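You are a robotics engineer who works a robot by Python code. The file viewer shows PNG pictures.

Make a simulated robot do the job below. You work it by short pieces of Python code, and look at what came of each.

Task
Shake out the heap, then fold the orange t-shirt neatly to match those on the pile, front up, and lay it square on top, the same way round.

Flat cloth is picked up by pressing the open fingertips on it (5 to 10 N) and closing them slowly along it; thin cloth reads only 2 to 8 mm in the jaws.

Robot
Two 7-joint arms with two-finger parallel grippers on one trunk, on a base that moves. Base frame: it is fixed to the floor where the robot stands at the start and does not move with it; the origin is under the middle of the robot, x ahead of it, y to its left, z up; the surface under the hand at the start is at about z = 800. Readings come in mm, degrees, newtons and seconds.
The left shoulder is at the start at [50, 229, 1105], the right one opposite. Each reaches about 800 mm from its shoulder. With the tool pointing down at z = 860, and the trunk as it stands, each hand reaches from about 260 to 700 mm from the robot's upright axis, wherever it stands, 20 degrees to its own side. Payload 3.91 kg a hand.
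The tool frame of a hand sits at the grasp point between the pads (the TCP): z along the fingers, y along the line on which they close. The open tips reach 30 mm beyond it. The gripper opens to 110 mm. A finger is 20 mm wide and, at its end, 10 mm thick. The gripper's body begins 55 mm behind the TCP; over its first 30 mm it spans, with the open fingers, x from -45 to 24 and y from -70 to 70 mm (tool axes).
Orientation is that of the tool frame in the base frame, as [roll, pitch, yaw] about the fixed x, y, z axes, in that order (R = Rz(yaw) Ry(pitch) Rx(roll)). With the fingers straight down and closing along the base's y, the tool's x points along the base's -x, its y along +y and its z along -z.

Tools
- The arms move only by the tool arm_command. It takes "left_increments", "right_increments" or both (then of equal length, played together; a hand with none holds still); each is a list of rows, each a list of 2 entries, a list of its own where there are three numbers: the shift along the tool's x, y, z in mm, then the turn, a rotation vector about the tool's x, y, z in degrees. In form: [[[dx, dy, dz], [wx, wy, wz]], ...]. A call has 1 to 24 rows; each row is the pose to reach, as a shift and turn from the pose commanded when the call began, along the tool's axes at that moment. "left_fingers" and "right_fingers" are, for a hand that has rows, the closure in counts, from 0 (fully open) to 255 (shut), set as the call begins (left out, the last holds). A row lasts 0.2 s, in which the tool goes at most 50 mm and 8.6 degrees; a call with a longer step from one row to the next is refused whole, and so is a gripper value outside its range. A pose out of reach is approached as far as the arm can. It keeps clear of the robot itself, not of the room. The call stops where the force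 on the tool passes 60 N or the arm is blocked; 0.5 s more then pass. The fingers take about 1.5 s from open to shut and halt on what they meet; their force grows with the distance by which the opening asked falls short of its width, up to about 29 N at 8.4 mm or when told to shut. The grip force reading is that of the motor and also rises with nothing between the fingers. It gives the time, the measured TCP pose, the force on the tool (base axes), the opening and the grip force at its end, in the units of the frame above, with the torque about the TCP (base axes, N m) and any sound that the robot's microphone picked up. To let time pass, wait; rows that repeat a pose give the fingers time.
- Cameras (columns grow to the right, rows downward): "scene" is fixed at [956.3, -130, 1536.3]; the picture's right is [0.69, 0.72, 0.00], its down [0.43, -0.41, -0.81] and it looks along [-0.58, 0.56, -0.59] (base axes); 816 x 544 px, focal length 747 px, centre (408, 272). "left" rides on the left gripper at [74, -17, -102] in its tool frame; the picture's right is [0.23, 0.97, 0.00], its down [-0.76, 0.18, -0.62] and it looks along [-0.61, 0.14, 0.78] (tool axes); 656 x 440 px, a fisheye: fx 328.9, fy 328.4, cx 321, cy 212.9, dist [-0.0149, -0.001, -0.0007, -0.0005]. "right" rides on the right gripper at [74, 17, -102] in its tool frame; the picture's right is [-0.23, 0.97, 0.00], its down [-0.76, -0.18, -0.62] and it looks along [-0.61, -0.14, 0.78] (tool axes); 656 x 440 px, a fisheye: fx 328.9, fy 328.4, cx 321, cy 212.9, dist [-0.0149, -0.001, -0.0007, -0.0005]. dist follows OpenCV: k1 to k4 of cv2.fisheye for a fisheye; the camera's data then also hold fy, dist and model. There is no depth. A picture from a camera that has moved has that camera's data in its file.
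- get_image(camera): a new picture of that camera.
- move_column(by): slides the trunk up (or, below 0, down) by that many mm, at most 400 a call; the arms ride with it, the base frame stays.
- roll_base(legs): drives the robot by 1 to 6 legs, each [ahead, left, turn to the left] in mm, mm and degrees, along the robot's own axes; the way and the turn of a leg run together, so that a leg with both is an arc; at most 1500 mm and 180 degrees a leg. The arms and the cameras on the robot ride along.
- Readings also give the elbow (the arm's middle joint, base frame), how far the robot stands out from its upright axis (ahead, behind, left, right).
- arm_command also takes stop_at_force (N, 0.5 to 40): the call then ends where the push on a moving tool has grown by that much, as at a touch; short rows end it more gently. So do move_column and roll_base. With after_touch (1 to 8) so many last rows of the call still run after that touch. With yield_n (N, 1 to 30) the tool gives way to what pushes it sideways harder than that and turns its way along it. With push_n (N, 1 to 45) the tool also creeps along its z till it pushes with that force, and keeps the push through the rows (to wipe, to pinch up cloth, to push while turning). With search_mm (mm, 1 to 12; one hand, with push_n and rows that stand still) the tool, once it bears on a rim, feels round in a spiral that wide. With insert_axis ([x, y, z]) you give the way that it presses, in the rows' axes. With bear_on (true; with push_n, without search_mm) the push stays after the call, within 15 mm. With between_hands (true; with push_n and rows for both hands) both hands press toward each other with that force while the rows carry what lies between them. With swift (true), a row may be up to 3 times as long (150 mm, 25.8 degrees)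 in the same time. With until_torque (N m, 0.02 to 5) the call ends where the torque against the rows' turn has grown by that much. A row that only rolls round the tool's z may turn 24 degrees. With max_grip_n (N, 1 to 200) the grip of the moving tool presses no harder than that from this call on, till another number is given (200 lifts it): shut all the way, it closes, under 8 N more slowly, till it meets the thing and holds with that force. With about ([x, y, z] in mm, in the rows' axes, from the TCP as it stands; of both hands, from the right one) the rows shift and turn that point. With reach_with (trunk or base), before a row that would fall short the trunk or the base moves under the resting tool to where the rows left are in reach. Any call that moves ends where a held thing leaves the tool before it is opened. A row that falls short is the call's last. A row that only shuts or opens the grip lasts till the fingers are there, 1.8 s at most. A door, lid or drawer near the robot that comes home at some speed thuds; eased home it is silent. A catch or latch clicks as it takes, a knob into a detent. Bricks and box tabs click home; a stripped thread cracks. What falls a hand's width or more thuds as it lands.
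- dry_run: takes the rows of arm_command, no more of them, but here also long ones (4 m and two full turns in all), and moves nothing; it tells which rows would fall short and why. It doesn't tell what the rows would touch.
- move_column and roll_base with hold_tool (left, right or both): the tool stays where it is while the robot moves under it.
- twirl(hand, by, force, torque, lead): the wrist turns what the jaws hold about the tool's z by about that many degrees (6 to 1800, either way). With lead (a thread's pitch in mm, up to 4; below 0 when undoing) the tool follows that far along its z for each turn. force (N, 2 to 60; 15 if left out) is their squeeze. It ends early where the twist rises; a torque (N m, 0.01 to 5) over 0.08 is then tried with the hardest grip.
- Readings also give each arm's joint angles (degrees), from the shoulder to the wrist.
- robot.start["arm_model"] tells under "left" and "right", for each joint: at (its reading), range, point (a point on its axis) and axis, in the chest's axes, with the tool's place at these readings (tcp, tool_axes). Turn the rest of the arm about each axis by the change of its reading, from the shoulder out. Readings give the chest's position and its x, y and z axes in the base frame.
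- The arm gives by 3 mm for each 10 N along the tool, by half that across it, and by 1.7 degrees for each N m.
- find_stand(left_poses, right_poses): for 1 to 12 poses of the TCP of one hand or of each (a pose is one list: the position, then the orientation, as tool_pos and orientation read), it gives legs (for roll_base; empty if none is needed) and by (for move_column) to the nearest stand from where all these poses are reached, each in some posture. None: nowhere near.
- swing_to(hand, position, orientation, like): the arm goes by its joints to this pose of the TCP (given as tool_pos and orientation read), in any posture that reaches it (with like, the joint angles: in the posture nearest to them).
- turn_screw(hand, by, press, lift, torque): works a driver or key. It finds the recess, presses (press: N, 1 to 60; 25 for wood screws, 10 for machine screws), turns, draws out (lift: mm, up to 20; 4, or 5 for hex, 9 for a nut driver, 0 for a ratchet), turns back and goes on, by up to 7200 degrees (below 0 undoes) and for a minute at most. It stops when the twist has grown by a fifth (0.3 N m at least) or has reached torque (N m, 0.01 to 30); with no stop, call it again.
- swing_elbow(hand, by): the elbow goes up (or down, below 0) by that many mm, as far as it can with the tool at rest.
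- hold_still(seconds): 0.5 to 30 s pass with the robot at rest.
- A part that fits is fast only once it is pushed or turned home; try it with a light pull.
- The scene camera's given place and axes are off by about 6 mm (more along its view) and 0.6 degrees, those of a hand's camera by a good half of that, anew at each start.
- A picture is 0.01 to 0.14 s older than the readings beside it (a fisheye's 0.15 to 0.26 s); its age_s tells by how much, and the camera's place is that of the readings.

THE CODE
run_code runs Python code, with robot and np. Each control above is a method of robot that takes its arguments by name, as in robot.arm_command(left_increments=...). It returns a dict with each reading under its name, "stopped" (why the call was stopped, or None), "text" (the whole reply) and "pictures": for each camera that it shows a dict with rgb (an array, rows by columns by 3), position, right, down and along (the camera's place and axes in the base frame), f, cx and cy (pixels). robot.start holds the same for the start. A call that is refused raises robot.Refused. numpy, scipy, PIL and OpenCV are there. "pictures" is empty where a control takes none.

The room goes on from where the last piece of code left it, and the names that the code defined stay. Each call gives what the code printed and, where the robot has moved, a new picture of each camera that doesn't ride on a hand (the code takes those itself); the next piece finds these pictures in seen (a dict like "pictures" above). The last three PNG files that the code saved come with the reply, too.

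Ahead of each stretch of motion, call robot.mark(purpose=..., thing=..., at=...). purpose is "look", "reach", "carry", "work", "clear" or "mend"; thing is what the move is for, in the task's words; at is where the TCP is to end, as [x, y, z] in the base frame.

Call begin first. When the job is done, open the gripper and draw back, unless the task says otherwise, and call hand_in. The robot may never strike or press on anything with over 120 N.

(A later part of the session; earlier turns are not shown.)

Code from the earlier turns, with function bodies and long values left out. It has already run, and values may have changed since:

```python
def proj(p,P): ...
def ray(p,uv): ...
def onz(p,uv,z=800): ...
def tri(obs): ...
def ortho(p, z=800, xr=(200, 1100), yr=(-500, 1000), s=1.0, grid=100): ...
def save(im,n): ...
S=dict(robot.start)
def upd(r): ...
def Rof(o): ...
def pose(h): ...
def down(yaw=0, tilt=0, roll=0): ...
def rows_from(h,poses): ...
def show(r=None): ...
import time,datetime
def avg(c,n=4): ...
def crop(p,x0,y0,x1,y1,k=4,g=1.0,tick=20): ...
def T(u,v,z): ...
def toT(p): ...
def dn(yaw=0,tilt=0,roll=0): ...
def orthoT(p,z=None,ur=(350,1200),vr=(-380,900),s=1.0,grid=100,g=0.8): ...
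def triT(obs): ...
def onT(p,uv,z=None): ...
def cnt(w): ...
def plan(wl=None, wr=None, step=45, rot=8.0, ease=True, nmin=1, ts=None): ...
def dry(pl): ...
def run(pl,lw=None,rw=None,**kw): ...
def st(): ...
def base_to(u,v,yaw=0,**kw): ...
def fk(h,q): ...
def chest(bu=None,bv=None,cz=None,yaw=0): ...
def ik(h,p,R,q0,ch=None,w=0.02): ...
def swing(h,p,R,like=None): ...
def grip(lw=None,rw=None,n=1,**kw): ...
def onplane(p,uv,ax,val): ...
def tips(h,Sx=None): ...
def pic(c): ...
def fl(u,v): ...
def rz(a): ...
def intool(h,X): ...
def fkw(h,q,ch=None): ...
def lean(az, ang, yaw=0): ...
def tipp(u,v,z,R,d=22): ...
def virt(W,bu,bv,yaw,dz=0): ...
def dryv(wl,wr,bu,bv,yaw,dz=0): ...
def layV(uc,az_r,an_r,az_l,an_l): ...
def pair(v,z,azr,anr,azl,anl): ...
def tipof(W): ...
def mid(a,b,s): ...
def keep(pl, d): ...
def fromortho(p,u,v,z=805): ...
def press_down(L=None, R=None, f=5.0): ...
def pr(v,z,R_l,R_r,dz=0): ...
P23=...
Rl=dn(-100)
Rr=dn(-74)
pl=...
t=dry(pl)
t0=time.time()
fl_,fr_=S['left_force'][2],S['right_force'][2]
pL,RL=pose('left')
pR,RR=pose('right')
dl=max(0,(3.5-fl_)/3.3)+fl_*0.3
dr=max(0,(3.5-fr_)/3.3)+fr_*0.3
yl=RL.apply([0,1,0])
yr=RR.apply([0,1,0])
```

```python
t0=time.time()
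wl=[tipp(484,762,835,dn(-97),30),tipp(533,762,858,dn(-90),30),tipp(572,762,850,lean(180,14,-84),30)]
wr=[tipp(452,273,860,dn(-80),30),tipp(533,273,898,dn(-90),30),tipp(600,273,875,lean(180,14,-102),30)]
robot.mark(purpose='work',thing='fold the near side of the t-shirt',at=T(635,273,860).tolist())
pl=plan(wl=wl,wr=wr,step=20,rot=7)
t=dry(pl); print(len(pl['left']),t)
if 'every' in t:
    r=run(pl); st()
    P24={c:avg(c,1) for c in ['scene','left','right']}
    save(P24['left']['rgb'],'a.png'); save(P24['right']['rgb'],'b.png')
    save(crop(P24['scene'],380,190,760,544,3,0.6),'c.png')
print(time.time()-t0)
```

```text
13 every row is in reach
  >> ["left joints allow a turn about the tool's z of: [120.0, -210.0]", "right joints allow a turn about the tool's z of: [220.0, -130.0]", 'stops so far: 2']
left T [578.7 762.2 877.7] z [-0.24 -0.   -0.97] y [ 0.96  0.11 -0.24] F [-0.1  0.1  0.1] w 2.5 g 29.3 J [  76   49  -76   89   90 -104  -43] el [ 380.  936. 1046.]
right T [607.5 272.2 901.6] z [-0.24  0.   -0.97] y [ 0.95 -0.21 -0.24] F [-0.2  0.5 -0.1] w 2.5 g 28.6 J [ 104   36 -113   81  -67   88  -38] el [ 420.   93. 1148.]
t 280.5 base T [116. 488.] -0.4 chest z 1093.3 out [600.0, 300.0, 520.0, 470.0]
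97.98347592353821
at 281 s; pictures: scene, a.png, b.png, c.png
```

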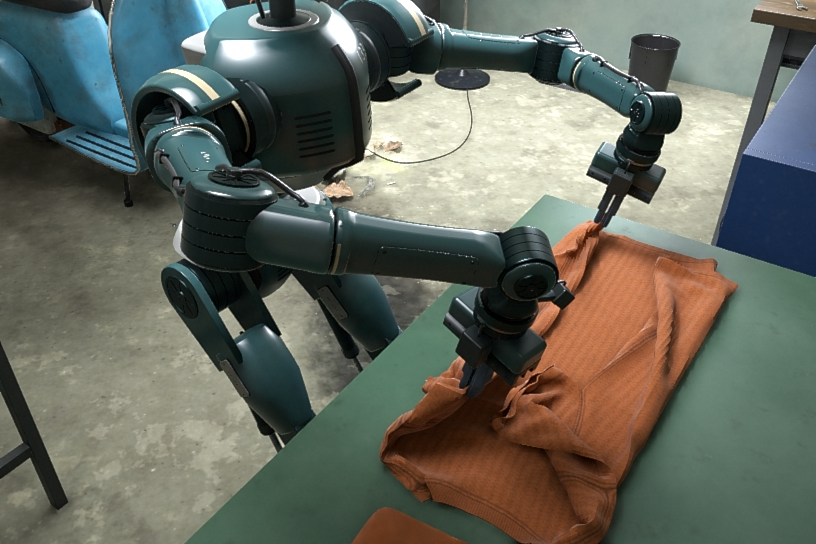

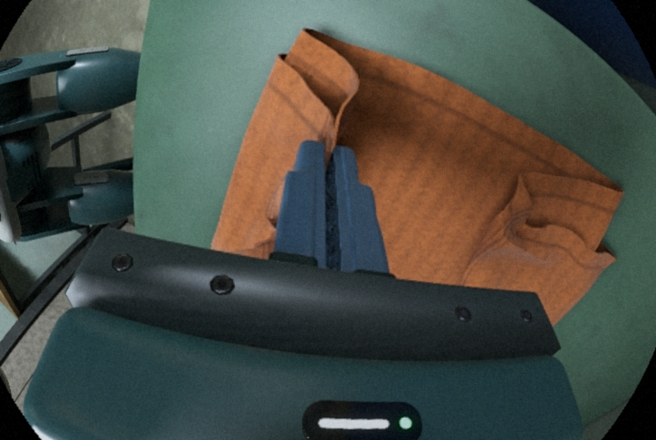

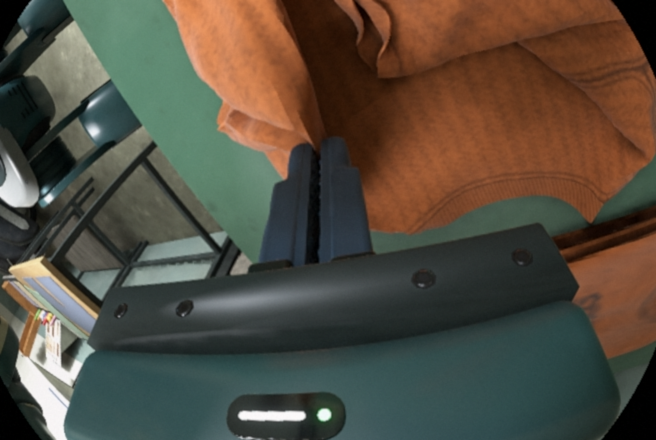

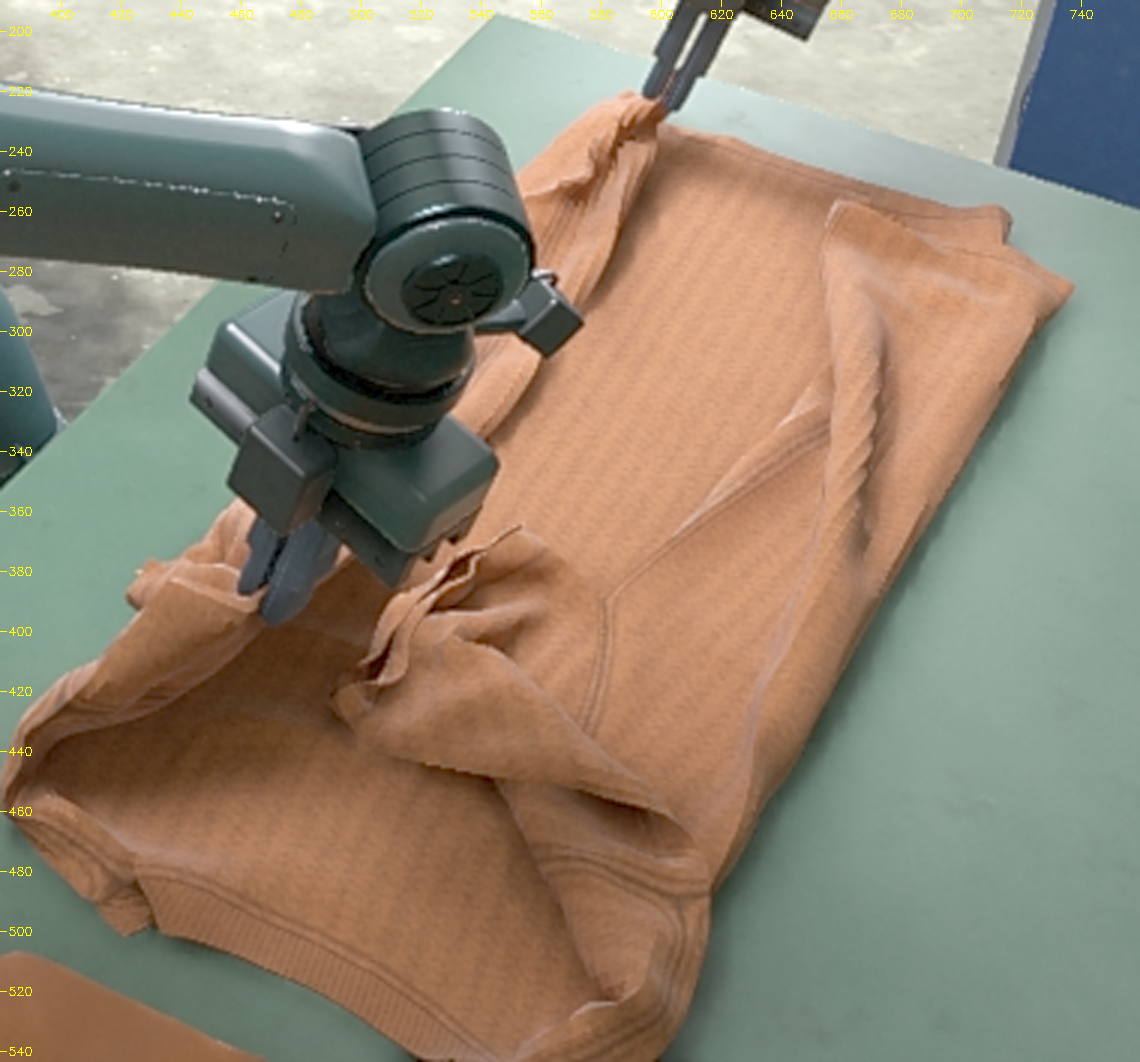

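```python
import inspect
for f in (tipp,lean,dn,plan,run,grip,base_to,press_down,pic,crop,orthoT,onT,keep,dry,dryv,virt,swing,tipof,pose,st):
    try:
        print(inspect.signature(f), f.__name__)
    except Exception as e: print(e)
st()
ps=pic('scene'); pL=pic('left'); pR=pic('right')
save(crop(ps,250,200,700,520,2),'a.png')
save(pL['rgb'],'b.png'); save(pR['rgb'],'c.png')
```

```text
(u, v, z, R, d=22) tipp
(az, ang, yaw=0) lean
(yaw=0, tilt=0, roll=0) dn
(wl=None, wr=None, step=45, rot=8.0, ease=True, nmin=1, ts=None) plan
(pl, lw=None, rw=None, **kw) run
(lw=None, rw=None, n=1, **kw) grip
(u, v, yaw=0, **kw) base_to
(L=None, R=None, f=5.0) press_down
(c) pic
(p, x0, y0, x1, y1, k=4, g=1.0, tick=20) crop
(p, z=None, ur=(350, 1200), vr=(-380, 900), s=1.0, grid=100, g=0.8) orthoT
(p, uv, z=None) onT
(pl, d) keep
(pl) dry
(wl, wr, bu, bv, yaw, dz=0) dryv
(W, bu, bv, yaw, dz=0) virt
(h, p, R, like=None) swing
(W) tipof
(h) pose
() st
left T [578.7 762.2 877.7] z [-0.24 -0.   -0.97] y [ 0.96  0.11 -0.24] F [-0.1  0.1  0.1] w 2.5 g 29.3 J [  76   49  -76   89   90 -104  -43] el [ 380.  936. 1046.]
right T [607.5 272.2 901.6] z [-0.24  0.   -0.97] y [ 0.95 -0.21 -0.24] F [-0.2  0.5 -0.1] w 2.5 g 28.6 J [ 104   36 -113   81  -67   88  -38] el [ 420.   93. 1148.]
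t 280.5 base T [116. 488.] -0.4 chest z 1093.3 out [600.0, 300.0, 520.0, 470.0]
at 281 s; pictures: a.png, b.png, c.png
```

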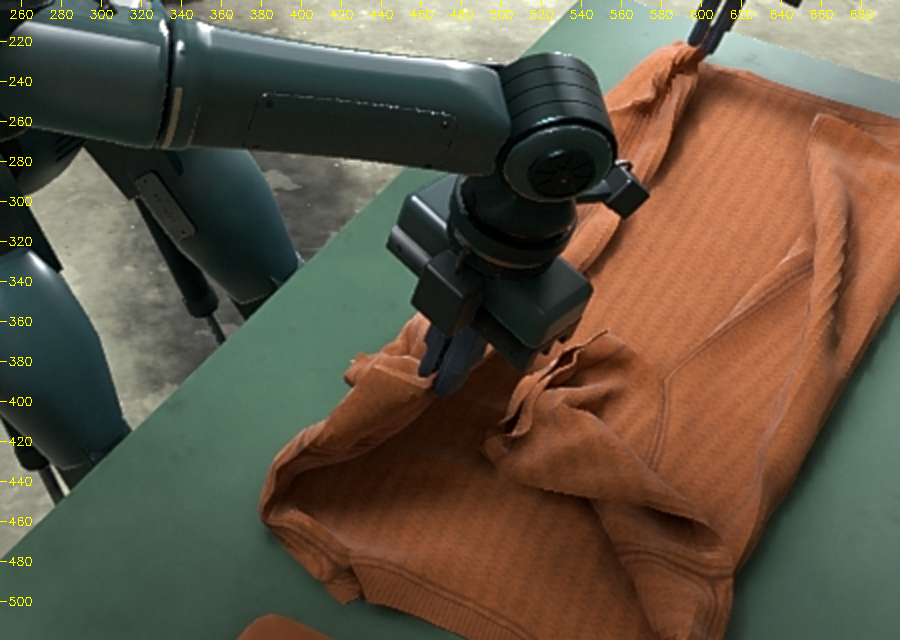

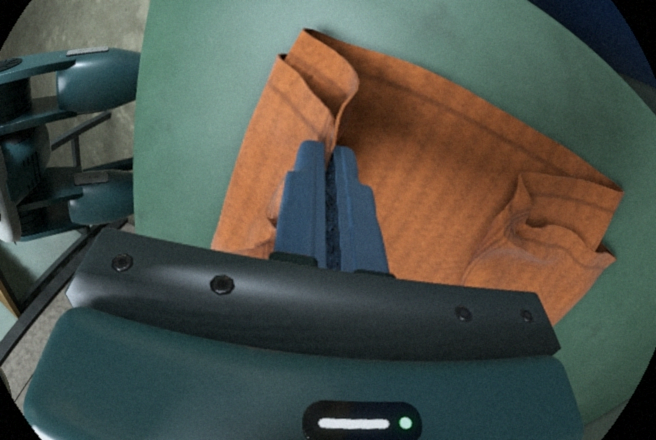

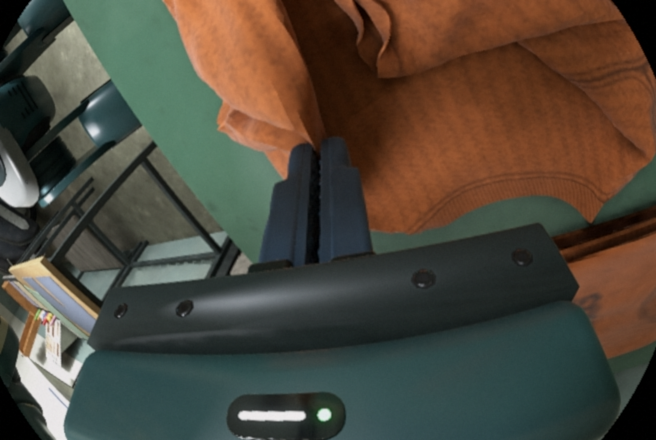

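```python
ps=avg('scene',4); pL=avg('left',3); pR=avg('right',3)
save(orthoT(ps,803,(400,900),(80,900),1.3,50),'a.png')
save(orthoT(pL,803,(400,900),(400,900),1.5,50),'b.png')
save(orthoT(pR,803,(400,900),(80,620),1.5,50),'c.png')
```

```text
at 281 s; pictures: a.png, b.png, c.png
```

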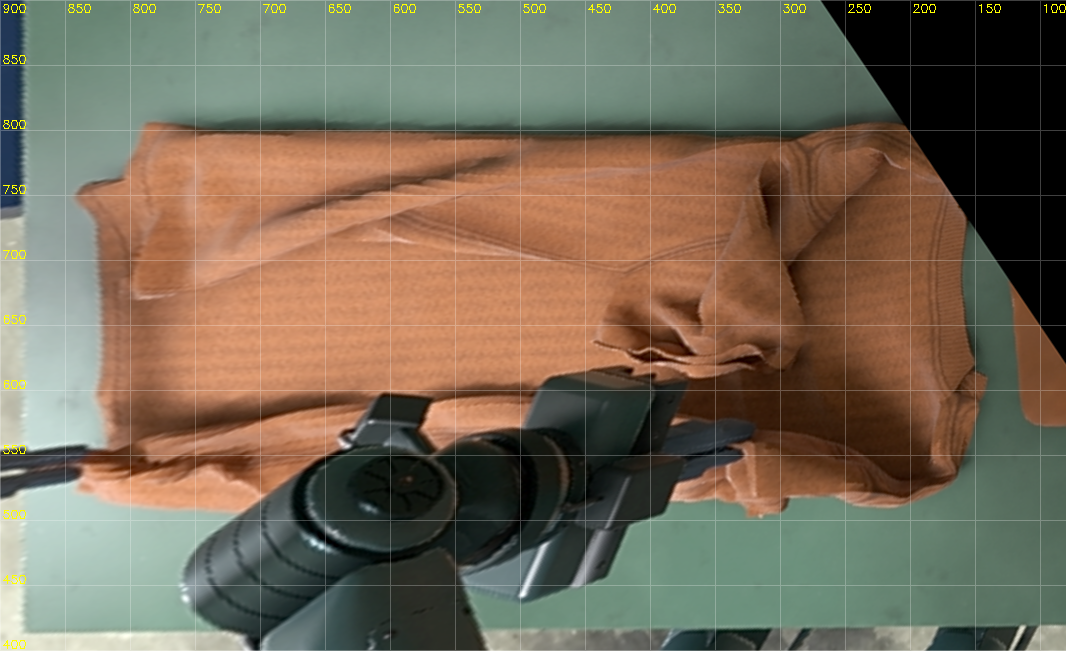

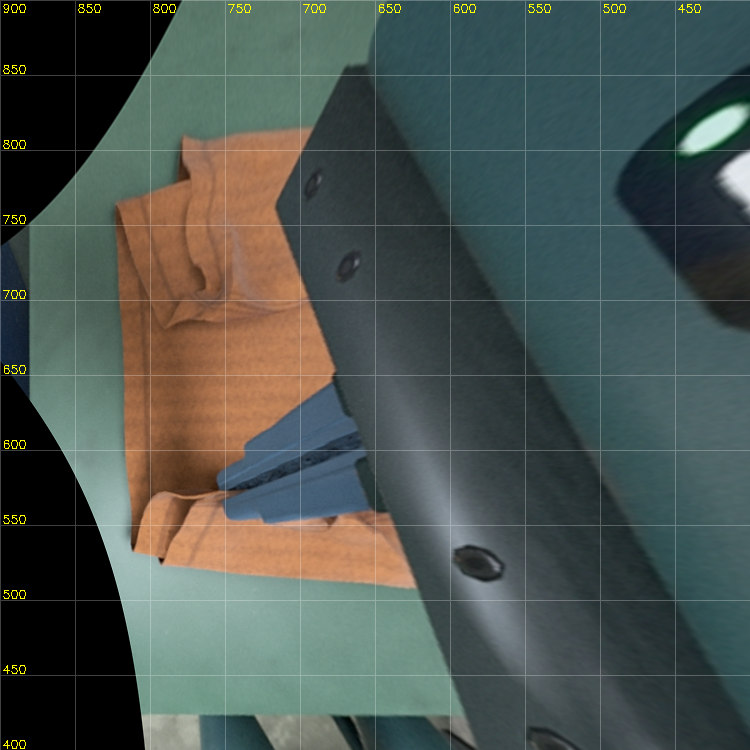

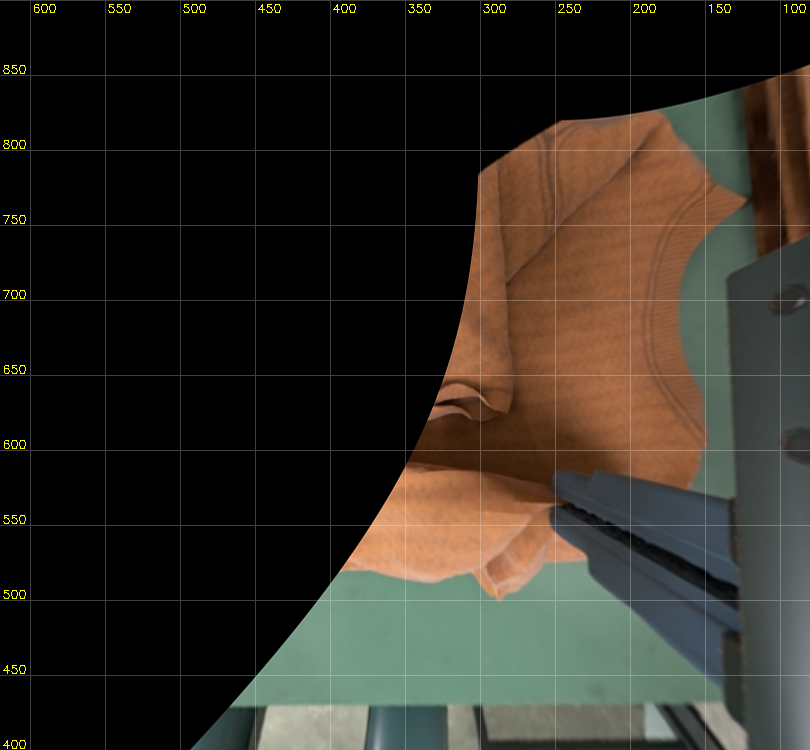

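```python
RL=lean(180,12,-84); RR=lean(180,12,-102)
wl=[tipp(598,762,840,RL,30),tipp(615,762,823,RL,30)]
wr=[tipp(635,272,860,RR,30),tipp(658,270,836,RR,30)]
pl=plan(wl=wl,wr=wr,step=14)
print(dry(pl))
robot.mark(purpose="work",thing="orange t-shirt, near side fold",at=list(map(float,wr[-1][0])))
r=run(pl)
st()
ps=avg('scene',3); pL=avg('left',2); pR=avg('right',2)
save(orthoT(ps,803,(400,900),(80,900),1.3,50),'a.png')
save(pL['rgb'],'b.png'); save(pR['rgb'],'c.png')
```

```text
every row is in reach
  >> ["left joints allow a turn about the tool's z of: [120.0, -220.0]", "right joints allow a turn about the tool's z of: [230.0, -120.0]", 'stops so far: 2']
left T [621.3 762.1 852.1] z [-0.21 -0.   -0.98] y [ 0.97  0.1  -0.21] F [-0.2 -0.2  0.3] w 2.5 g 29.1 J [  76   43  -78   78   87 -100  -50] el [ 400.  913. 1041.]
right T [664.  270.1 865.5] z [-0.2  -0.   -0.98] y [ 0.96 -0.21 -0.2 ] F [-0.4  0.6  0.2] w 2.5 g 28.7 J [  98   27 -114   63  -68   85  -47] el [ 445.  132. 1124.]
t 282.5 base T [116. 488.] -0.4 chest z 1093.2 out [640.0, 300.0, 490.0, 430.0]
at 283 s; pictures: scene, a.png, b.png, c.png
```

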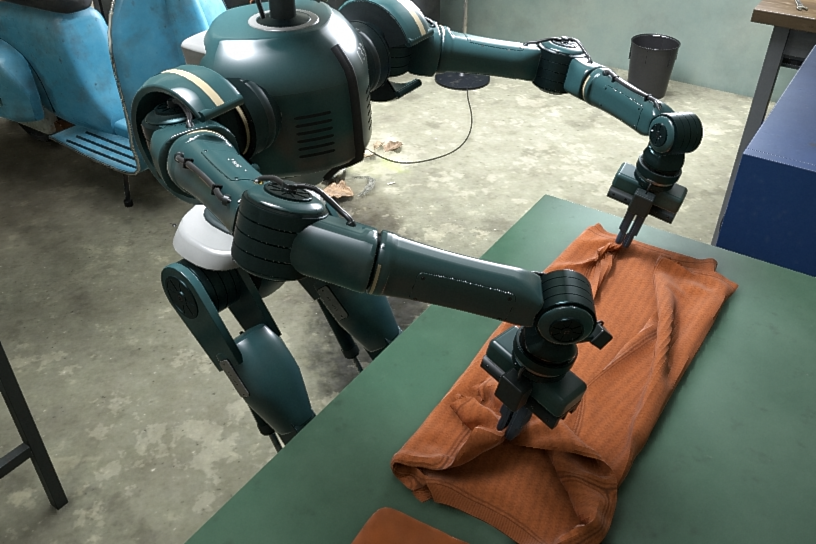

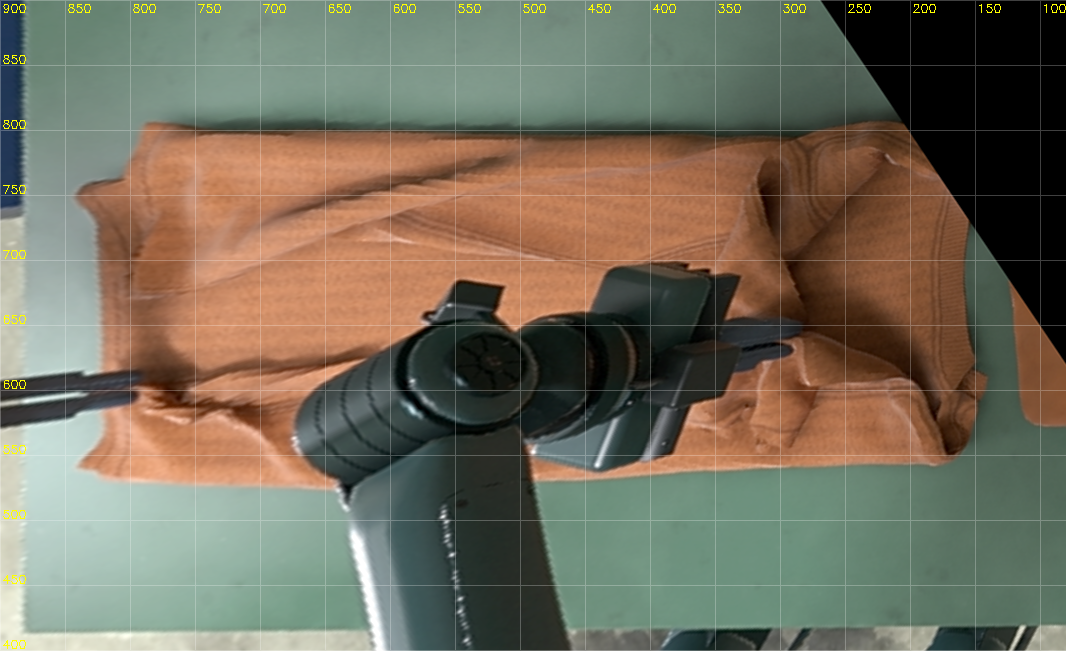

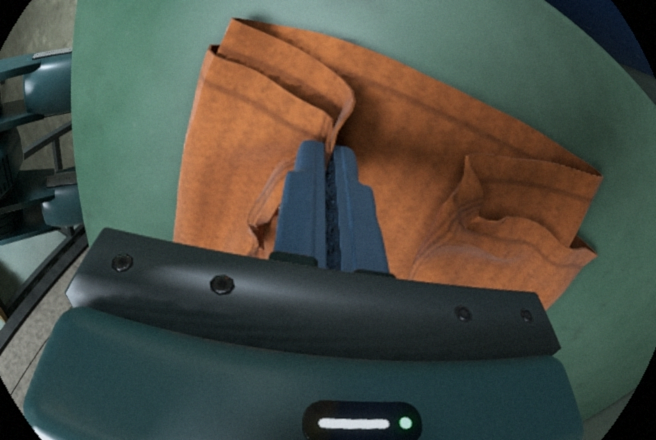

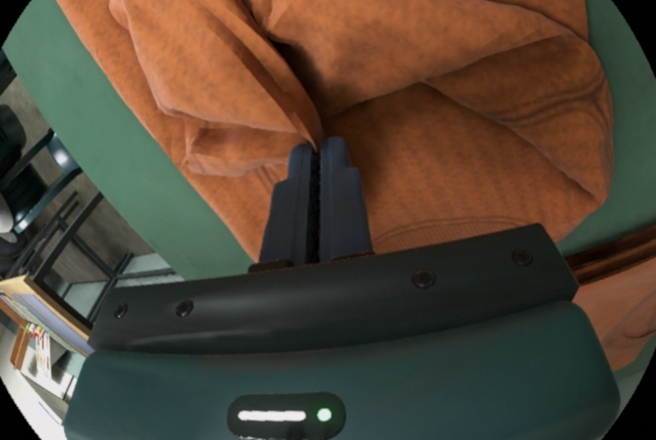

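```python
robot.mark(purpose="clear",thing="orange t-shirt, near side fold",at=list(map(float,T(640,330,1010))))
grip(lw=28,rw=28)
RL=lean(180,6,-84); RR=lean(180,6,-98)
wl=[tipp(620,762,850,lean(180,12,-84),30),tipp(612,760,900,RL,30),tipp(600,755,960,RL,30)]
wr=[tipp(664,270,865,lean(180,12,-102),30),tipp(655,275,915,RR,30),tipp(620,290,990,RR,30)]
pl=plan(wl=wl,wr=wr,step=35)
print(dry(pl))
r=run(pl)
st()
ps=avg('scene',3); pL=avg('left',2); pR=avg('right',2)
save(orthoT(ps,803,(400,900),(80,900),1.3,50),'a.png')
save(pL['rgb'],'b.png'); save(pR['rgb'],'c.png')
```

```text
every row is in reach
  >> ["left joints allow a turn about the tool's z of: [130.0, -210.0]", "right joints allow a turn about the tool's z of: [220.0, -130.0]", 'stops so far: 2']
left T [602.8 754.7 990.3] z [-0.11  0.   -0.99] y [ 0.99  0.1  -0.1 ] F [-0.2  0.2 -0.1] w 28.4 g 0.0 J [  95   47  -82   88   97 -107  -42] el [ 389.  932. 1114.]
right T [ 624.2  289.7 1020.7] z [-0.11 -0.   -0.99] y [ 0.98 -0.14 -0.11] F [-0.2  0.  -0.2] w 28.4 g 0.0 J [ 116   33 -110   79  -64   94  -40] el [ 408.  103. 1203.]
t 285.3 base T [116. 488.] -0.4 chest z 1091.4 out [580.0, 300.0, 510.0, 450.0]
at 285 s; pictures: scene, a.png, b.png, c.png
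```

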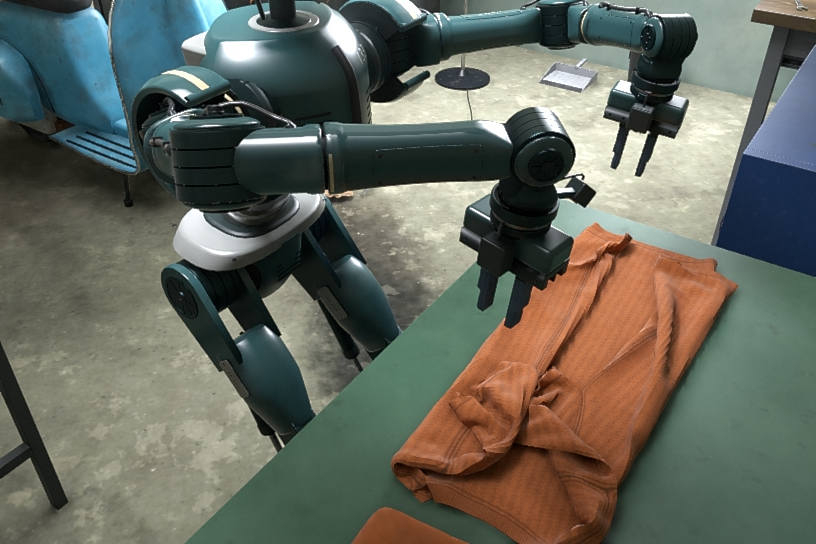

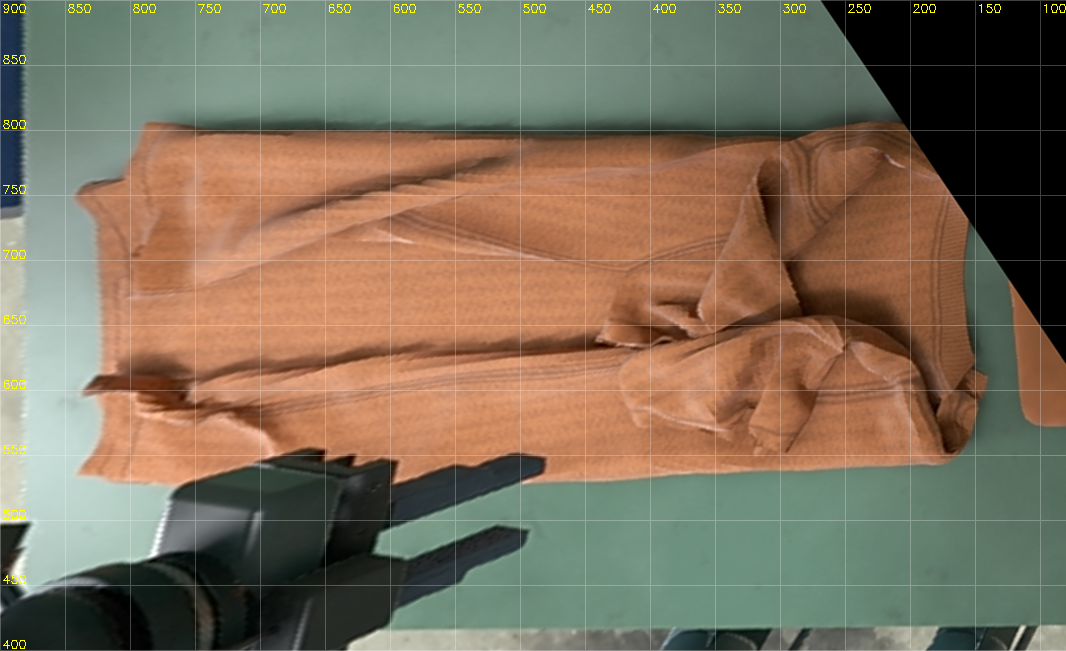

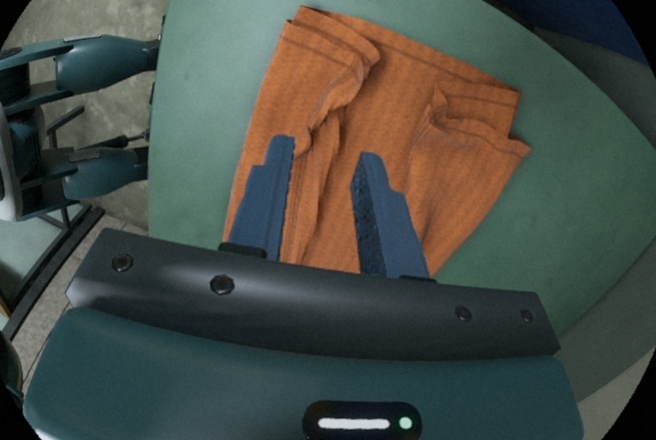

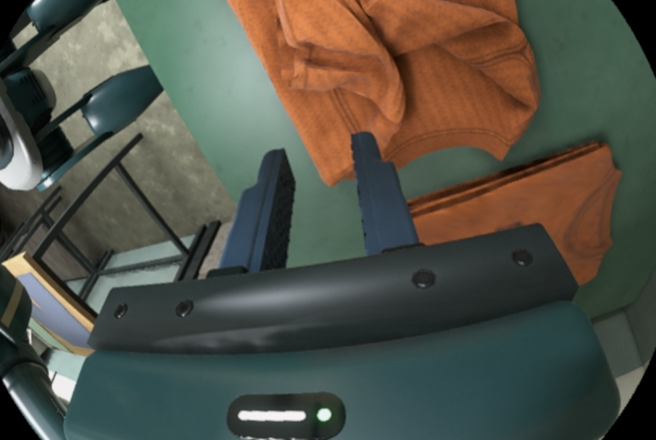

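```python
ps=avg('scene',8); pR=avg('right',6); pL=avg('left',6)
save(crop(ps,380,330,630,540,4,0.8),'a.png')
save(crop(pR,220,0,560,200,3,0.8),'b.png')
save(crop(pL,210,0,550,280,3,0.8),'c.png')
```

```text
at 285 s; pictures: a.png, b.png, c.png
```

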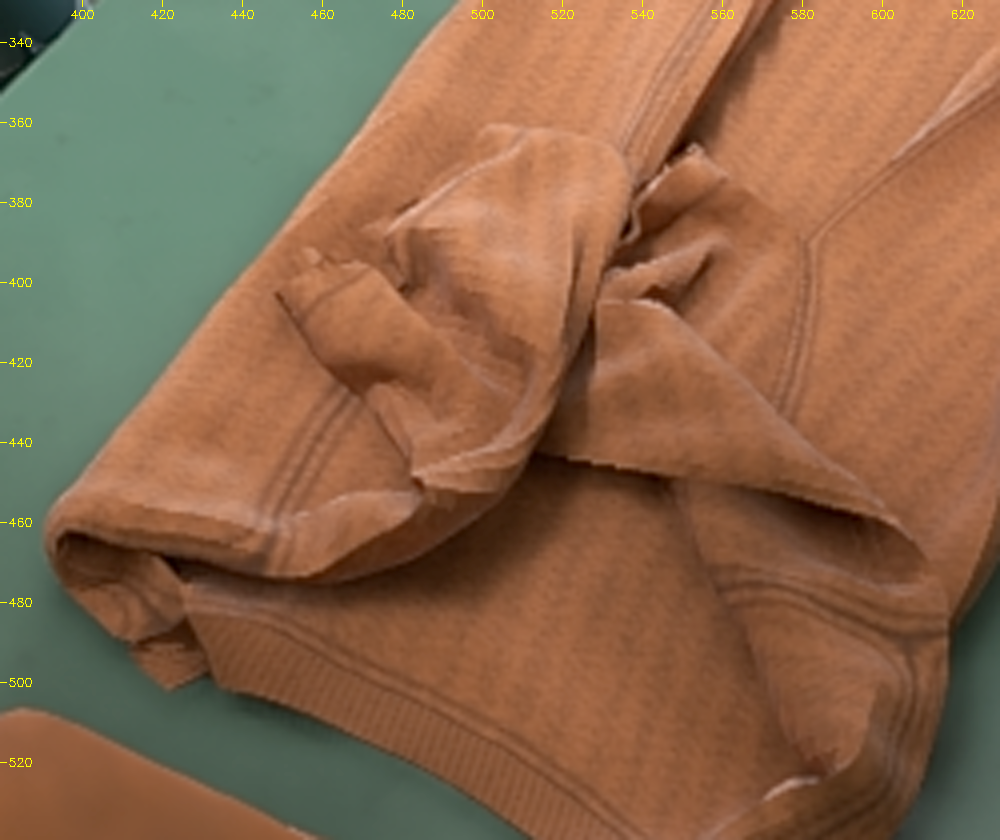

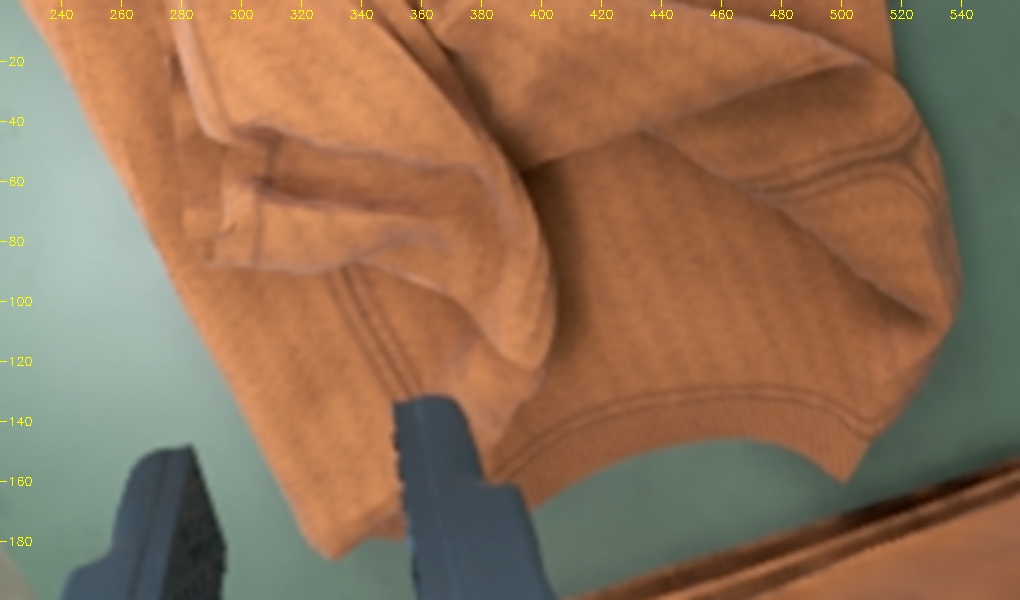

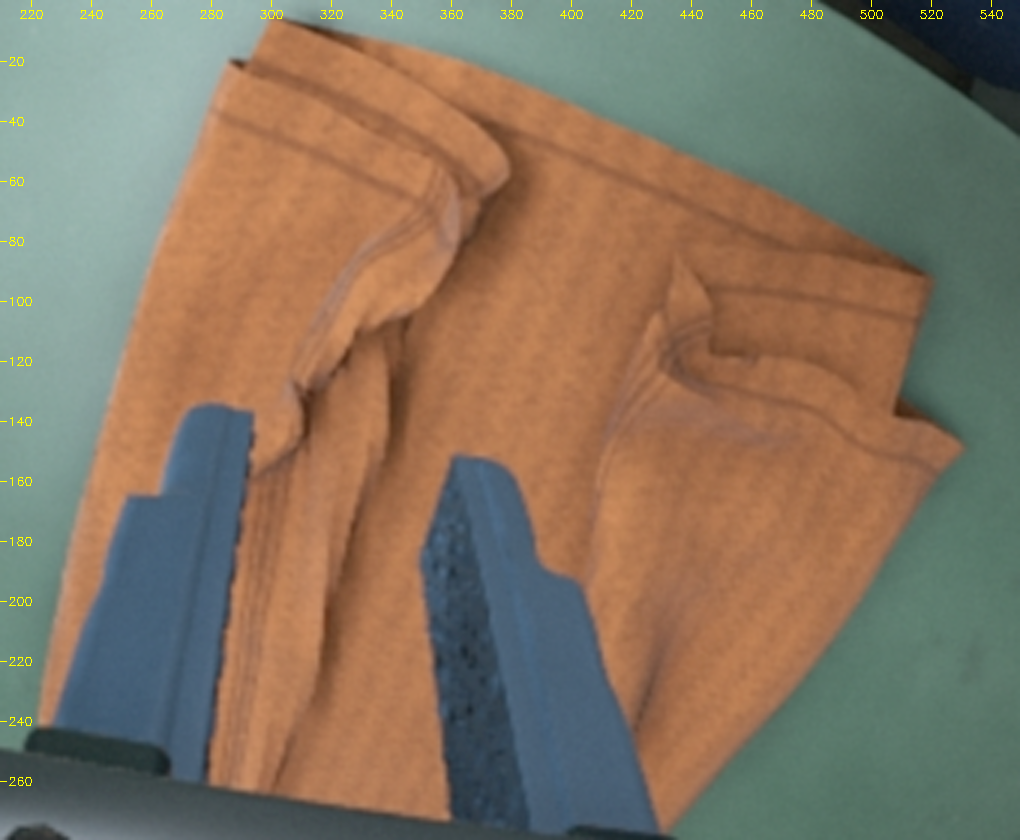

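```python
pairs={'cuff corner':((448.5,402),(289,87)),'ridge pt':((483,447),(396,122)),'cuff pleat':((476,388),(294,45)),
'near top corner':((392,460),(330,185)),'far sleeve pleat base':((605,462),(508,21)),'far shoulder seam in':((560,474),(468,63)),'far seam out':((616,486),(526,45)),
'collar near':((427,476),(383,158)),'far sleeve edge':((548,449),(433,43)),'cuff seam edge':((467,427),(335,88))}
for k,(a,b) in pairs.items():
    print(k,triT([(ps,a),(pR,b)]))
save(orthoT(ps,820,(500,850),(120,520),2.5,50),'a.png')
save(orthoT(pR,820,(500,850),(120,520),2.5,50),'b.png')
```

```text
cuff corner (array([562. , 285.5, 815.7]), array([2.8, 3.8]))
ridge pt (array([648.4, 226.8, 838.7]), array([4.7, 5.9]))
cuff pleat (array([583.5, 323.3, 822. ]), array([3.9, 5.7]))
near top corner (array([557.6, 162.7, 816.6]), array([3.9, 4.2]))
far sleeve pleat base (array([776. , 296.3, 831.5]), array([4.2, 4.9]))
far shoulder seam in (array([734.3, 260.1, 816.7]), array([2.7, 3.1]))
far seam out (array([796.3, 271.5, 826.9]), array([0.9, 1. ]))
collar near (array([614. , 172.1, 810.6]), array([12.6, 13.5]))
far sleeve edge (array([705.7, 286.7, 817.1]), array([2.5, 3.1]))
cuff seam edge (array([602.1, 267.1, 809.1]), array([3.1, 4.1]))
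at 285 s; pictures: a.png, b.png
```

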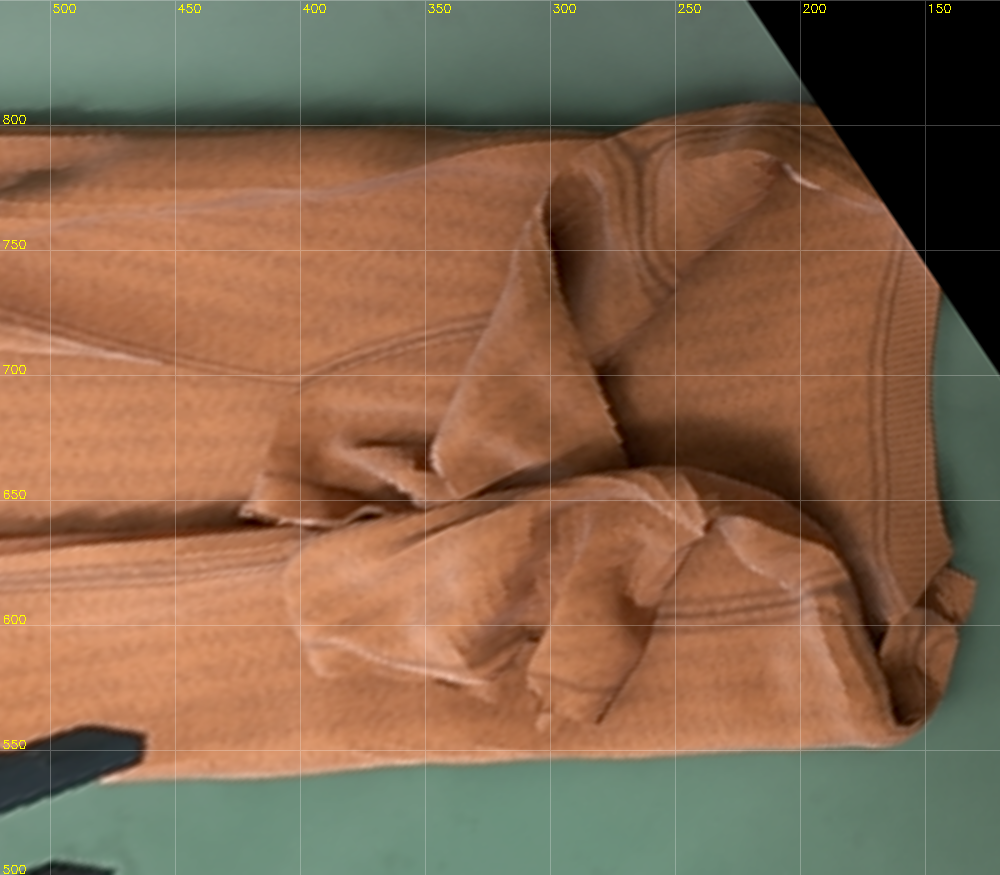

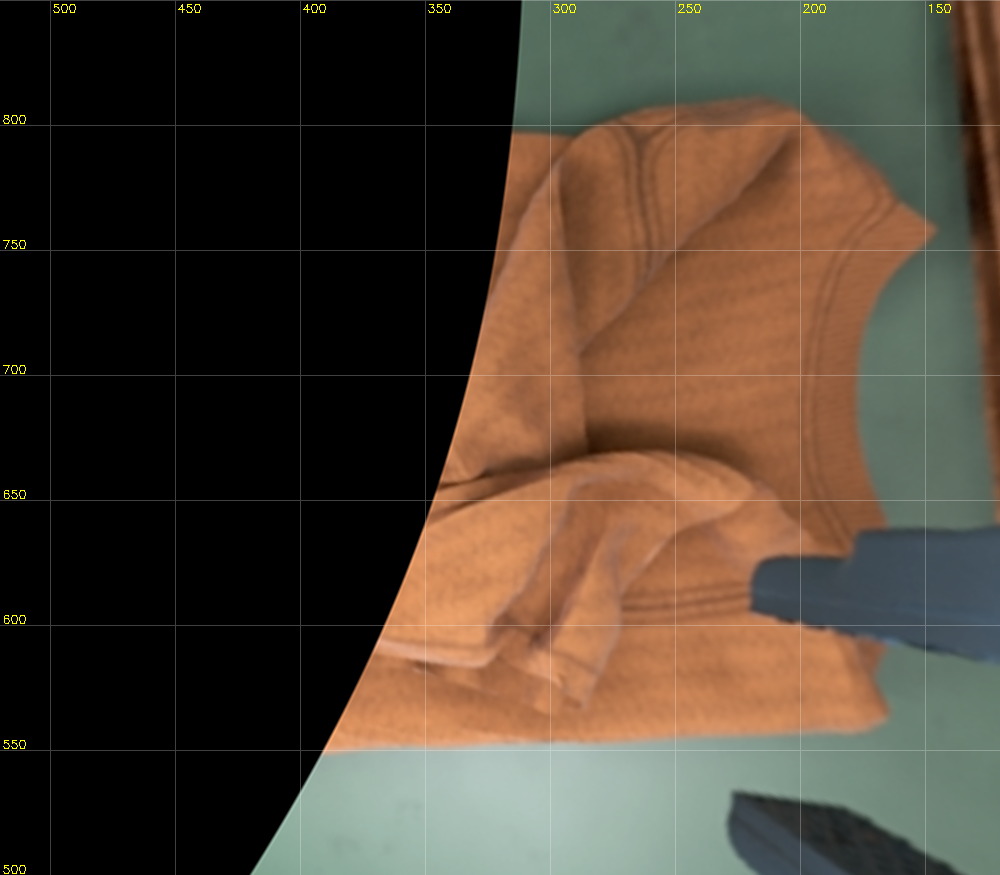

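```python
def short(t):
    return 'OK' if 'every' in t else t[:230].replace('\n',' | ')
def startW(u,v):
    return [tipp(u,v,900,dn(0),30),tipp(u,v,805,dn(0),30),tipp(u,v-50,870,dn(0),30),tipp(u,v-140,950,dn(0),30)]
def endW(u,v,a=20):
    return [tipp(u,v+65,950,lean(90,a/2,0),30),tipp(u,v+20,890,lean(90,a,0),30),tipp(u,v,832,lean(90,a,0),30),tipp(u,v,805,dn(0),30)]
for bu,yaw,dvs in((255,0,(-60,40,120)),(215,15,(40,120,170)),(190,22,(100,160,200))):
    for dv in dvs:
        print(bu,yaw,dv,'start:',short(dryv(startW(555,790),startW(772,782),bu,788-dv,yaw)))
for bu,yaw,dvs in((255,0,(-120,-60,0)),(215,15,(-60,0,60)),(190,22,(0,60))):
    for dv in dvs:
        print(bu,yaw,dv,'end:',short(dryv(endW(555,195),endW(772,195),bu,195-dv,yaw)))
```

```text
255 0 -60 start: OK
255 0 40 start: OK
255 0 120 start: OK
215 15 40 start: OK
215 15 120 start: OK
215 15 170 start: OK
190 22 100 start: OK
190 22 160 start: OK
190 22 200 start: OK
255 0 -120 end: OK
255 0 -60 end: OK
255 0 0 end: OK
215 15 -60 end: left hand would fall short: row 3 (row 3: joint 2, 6 at its end (1 is at the shoulder); short by 21.0 mm and 1.0 degrees; another posture of the arm reaches the last pose; with reach_with the robot looks for a place from which the
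215 15 0 end: OK
215 15 60 end: OK
190 22 0 end: OK
190 22 60 end: OK
at 285 s; pictures: scene
```

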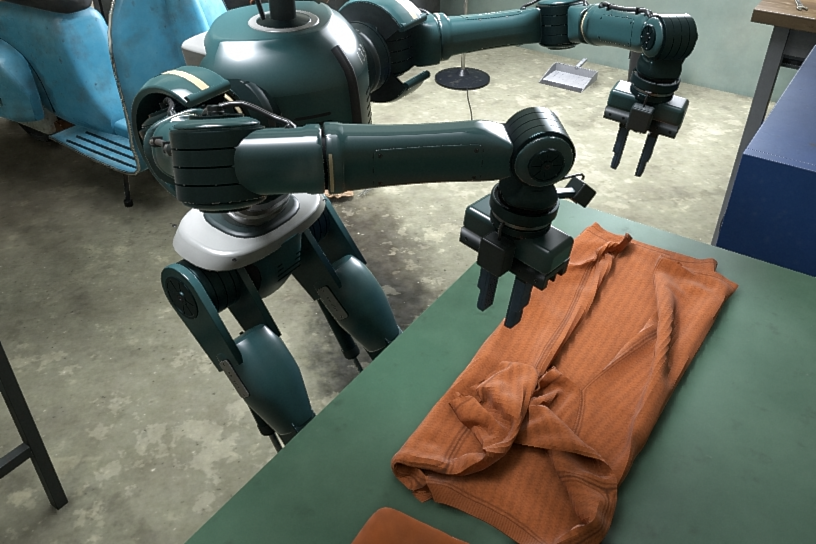

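```python
BU,BV,BY=232,650,8
print('start',short(dryv(startW(555,790),startW(772,782),BU,BV,BY)))
print('end',short(dryv(endW(555,222),endW(772,232),BU,265,BY)))
wl=virt([tipp(555,785,900,dn(0),30)],BU,BV,BY); wr=virt([tipp(772,778,900,dn(0),30)],BU,BV,BY)
pl=plan(wl=wl,wr=wr,step=40)
t=dry(pl); print(t, len(pl['left']))
if 'every' in t:
    robot.mark(purpose="reach",thing="hem corners of the orange t-shirt",at=list(map(float,T(772,778,930))))
    r=run(pl,lw=58,rw=70)
    st()
    if not r['stopped']:
        base_to(BU,BV,BY); st()
ps=avg('scene',3); pL=avg('left',3); pR=avg('right',3)
save(pL['rgb'],'b.png'); save(pR['rgb'],'c.png')
```

```text
start OK
end OK
every row is in reach 12
  >> ["left joints allow a turn about the tool's z of: [250.0, -90.0]", "right joints allow a turn about the tool's z of: [300.0, -50.0]", 'stops so far: 2']
left T [454.2 574.3 929.7] z [ 0. -0. -1.] y [ 0.14  0.99 -0.  ] F [-0.3  0.1  0.4] w 57.4 g 0.2 J [ 91  34 -86 124  93 -93  82] el [ 433.  874. 1100.]
right T [667.8 536.1 929.7] z [ 0. -0. -1.] y [ 0.14  0.99 -0.  ] F [-0.3  0.5 -0.6] w 69.8 g 0.3 J [  98   -6 -102   47  -75   86 -120] el [ 467.  313. 1133.]
t 288.2 base T [116. 488.] -0.4 chest z 1092.6 out [600.0, 300.0, 450.0, 300.0]
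STOPPED stopped in leg 1: the robot was blocked (the scanner: something stands in the base's way); the commanded pose is now the measured one
left T [546.1 768.5 930. ] z [ 0. -0. -1.] y [ 0.01  1.   -0.  ] F [-0.1  0.4  0.5] w 57.4 g 0.0 J [ 91  34 -86 123  94 -94  81] el [ 483. 1062. 1101.]
right T [762.2 759.  930.3] z [ 0. -0. -1.] y [0.01 1.   0.  ] F [-0.1  0.5 -0.4] w 69.8 g 0.0 J [  98   -6 -102   47  -75   86 -120] el [ 593.  511. 1133.]
t 294.5 base T [221. 636.] 7.7 chest z 1092.7 out [600.0, 300.0, 450.0, 300.0]
at 294 s; pictures: scene, b.png, c.png
```

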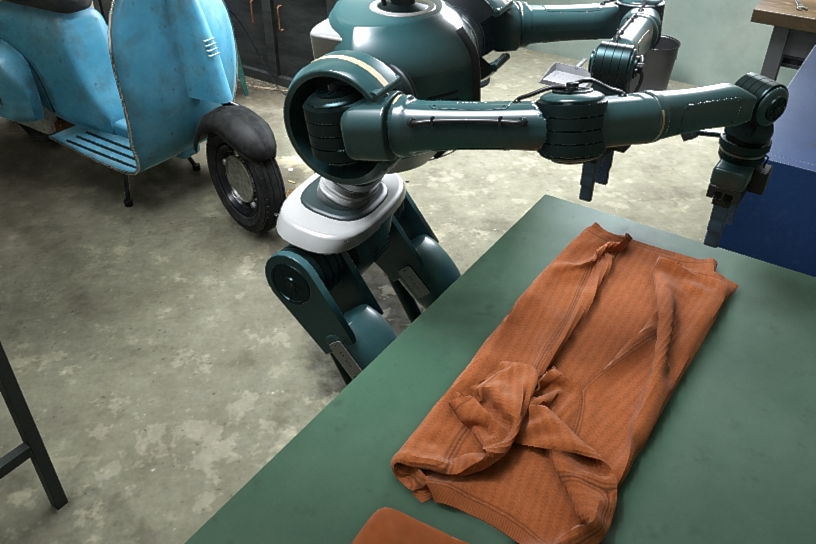

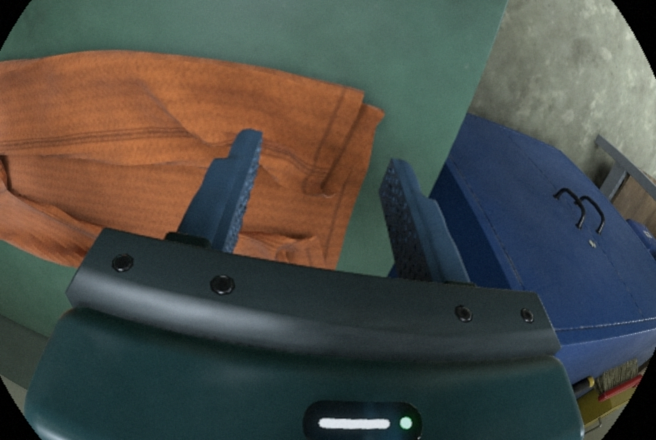

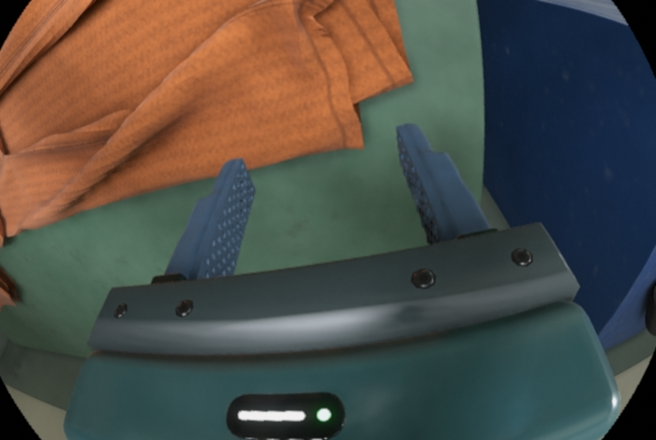

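```python
print('toolbox corner',triT([(ps,(742,152)),(pL,(468,113))]))
print('near back hem corner',triT([(ps,(597,223)),(pL,(384,113))]))
print('near front hem corner',triT([(ps,(583,231)),(pL,(362,91))]))
print('far front corner',triT([(ps,(738,284)),(pR,(363,148))]))
print('far back corner',triT([(ps,(717,260)),(pR,(413,81))]))
save(orthoT(pL,806,(480,700),(680,880),4,20),'a.png')
save(orthoT(pR,806,(640,860),(680,880),4,20),'b.png')
save(crop(ps,560,200,760,330,5,0.8),'c.png')
```

```text
toolbox corner (array([624.2, 880.7, 920.1]), array([ 81.6, 202.4]))
near back hem corner (array([545.4, 813.9, 816.4]), array([1.3, 3.2]))
near front hem corner (array([532.7, 794. , 806.6]), array([1. , 2.5]))
far front corner (array([806.2, 781.3, 808.6]), array([0.1, 0.1]))
far back corner (array([759.1, 825.2, 812.5]), array([0.2, 0.2]))
at 294 s; pictures: a.png, b.png, c.png
```

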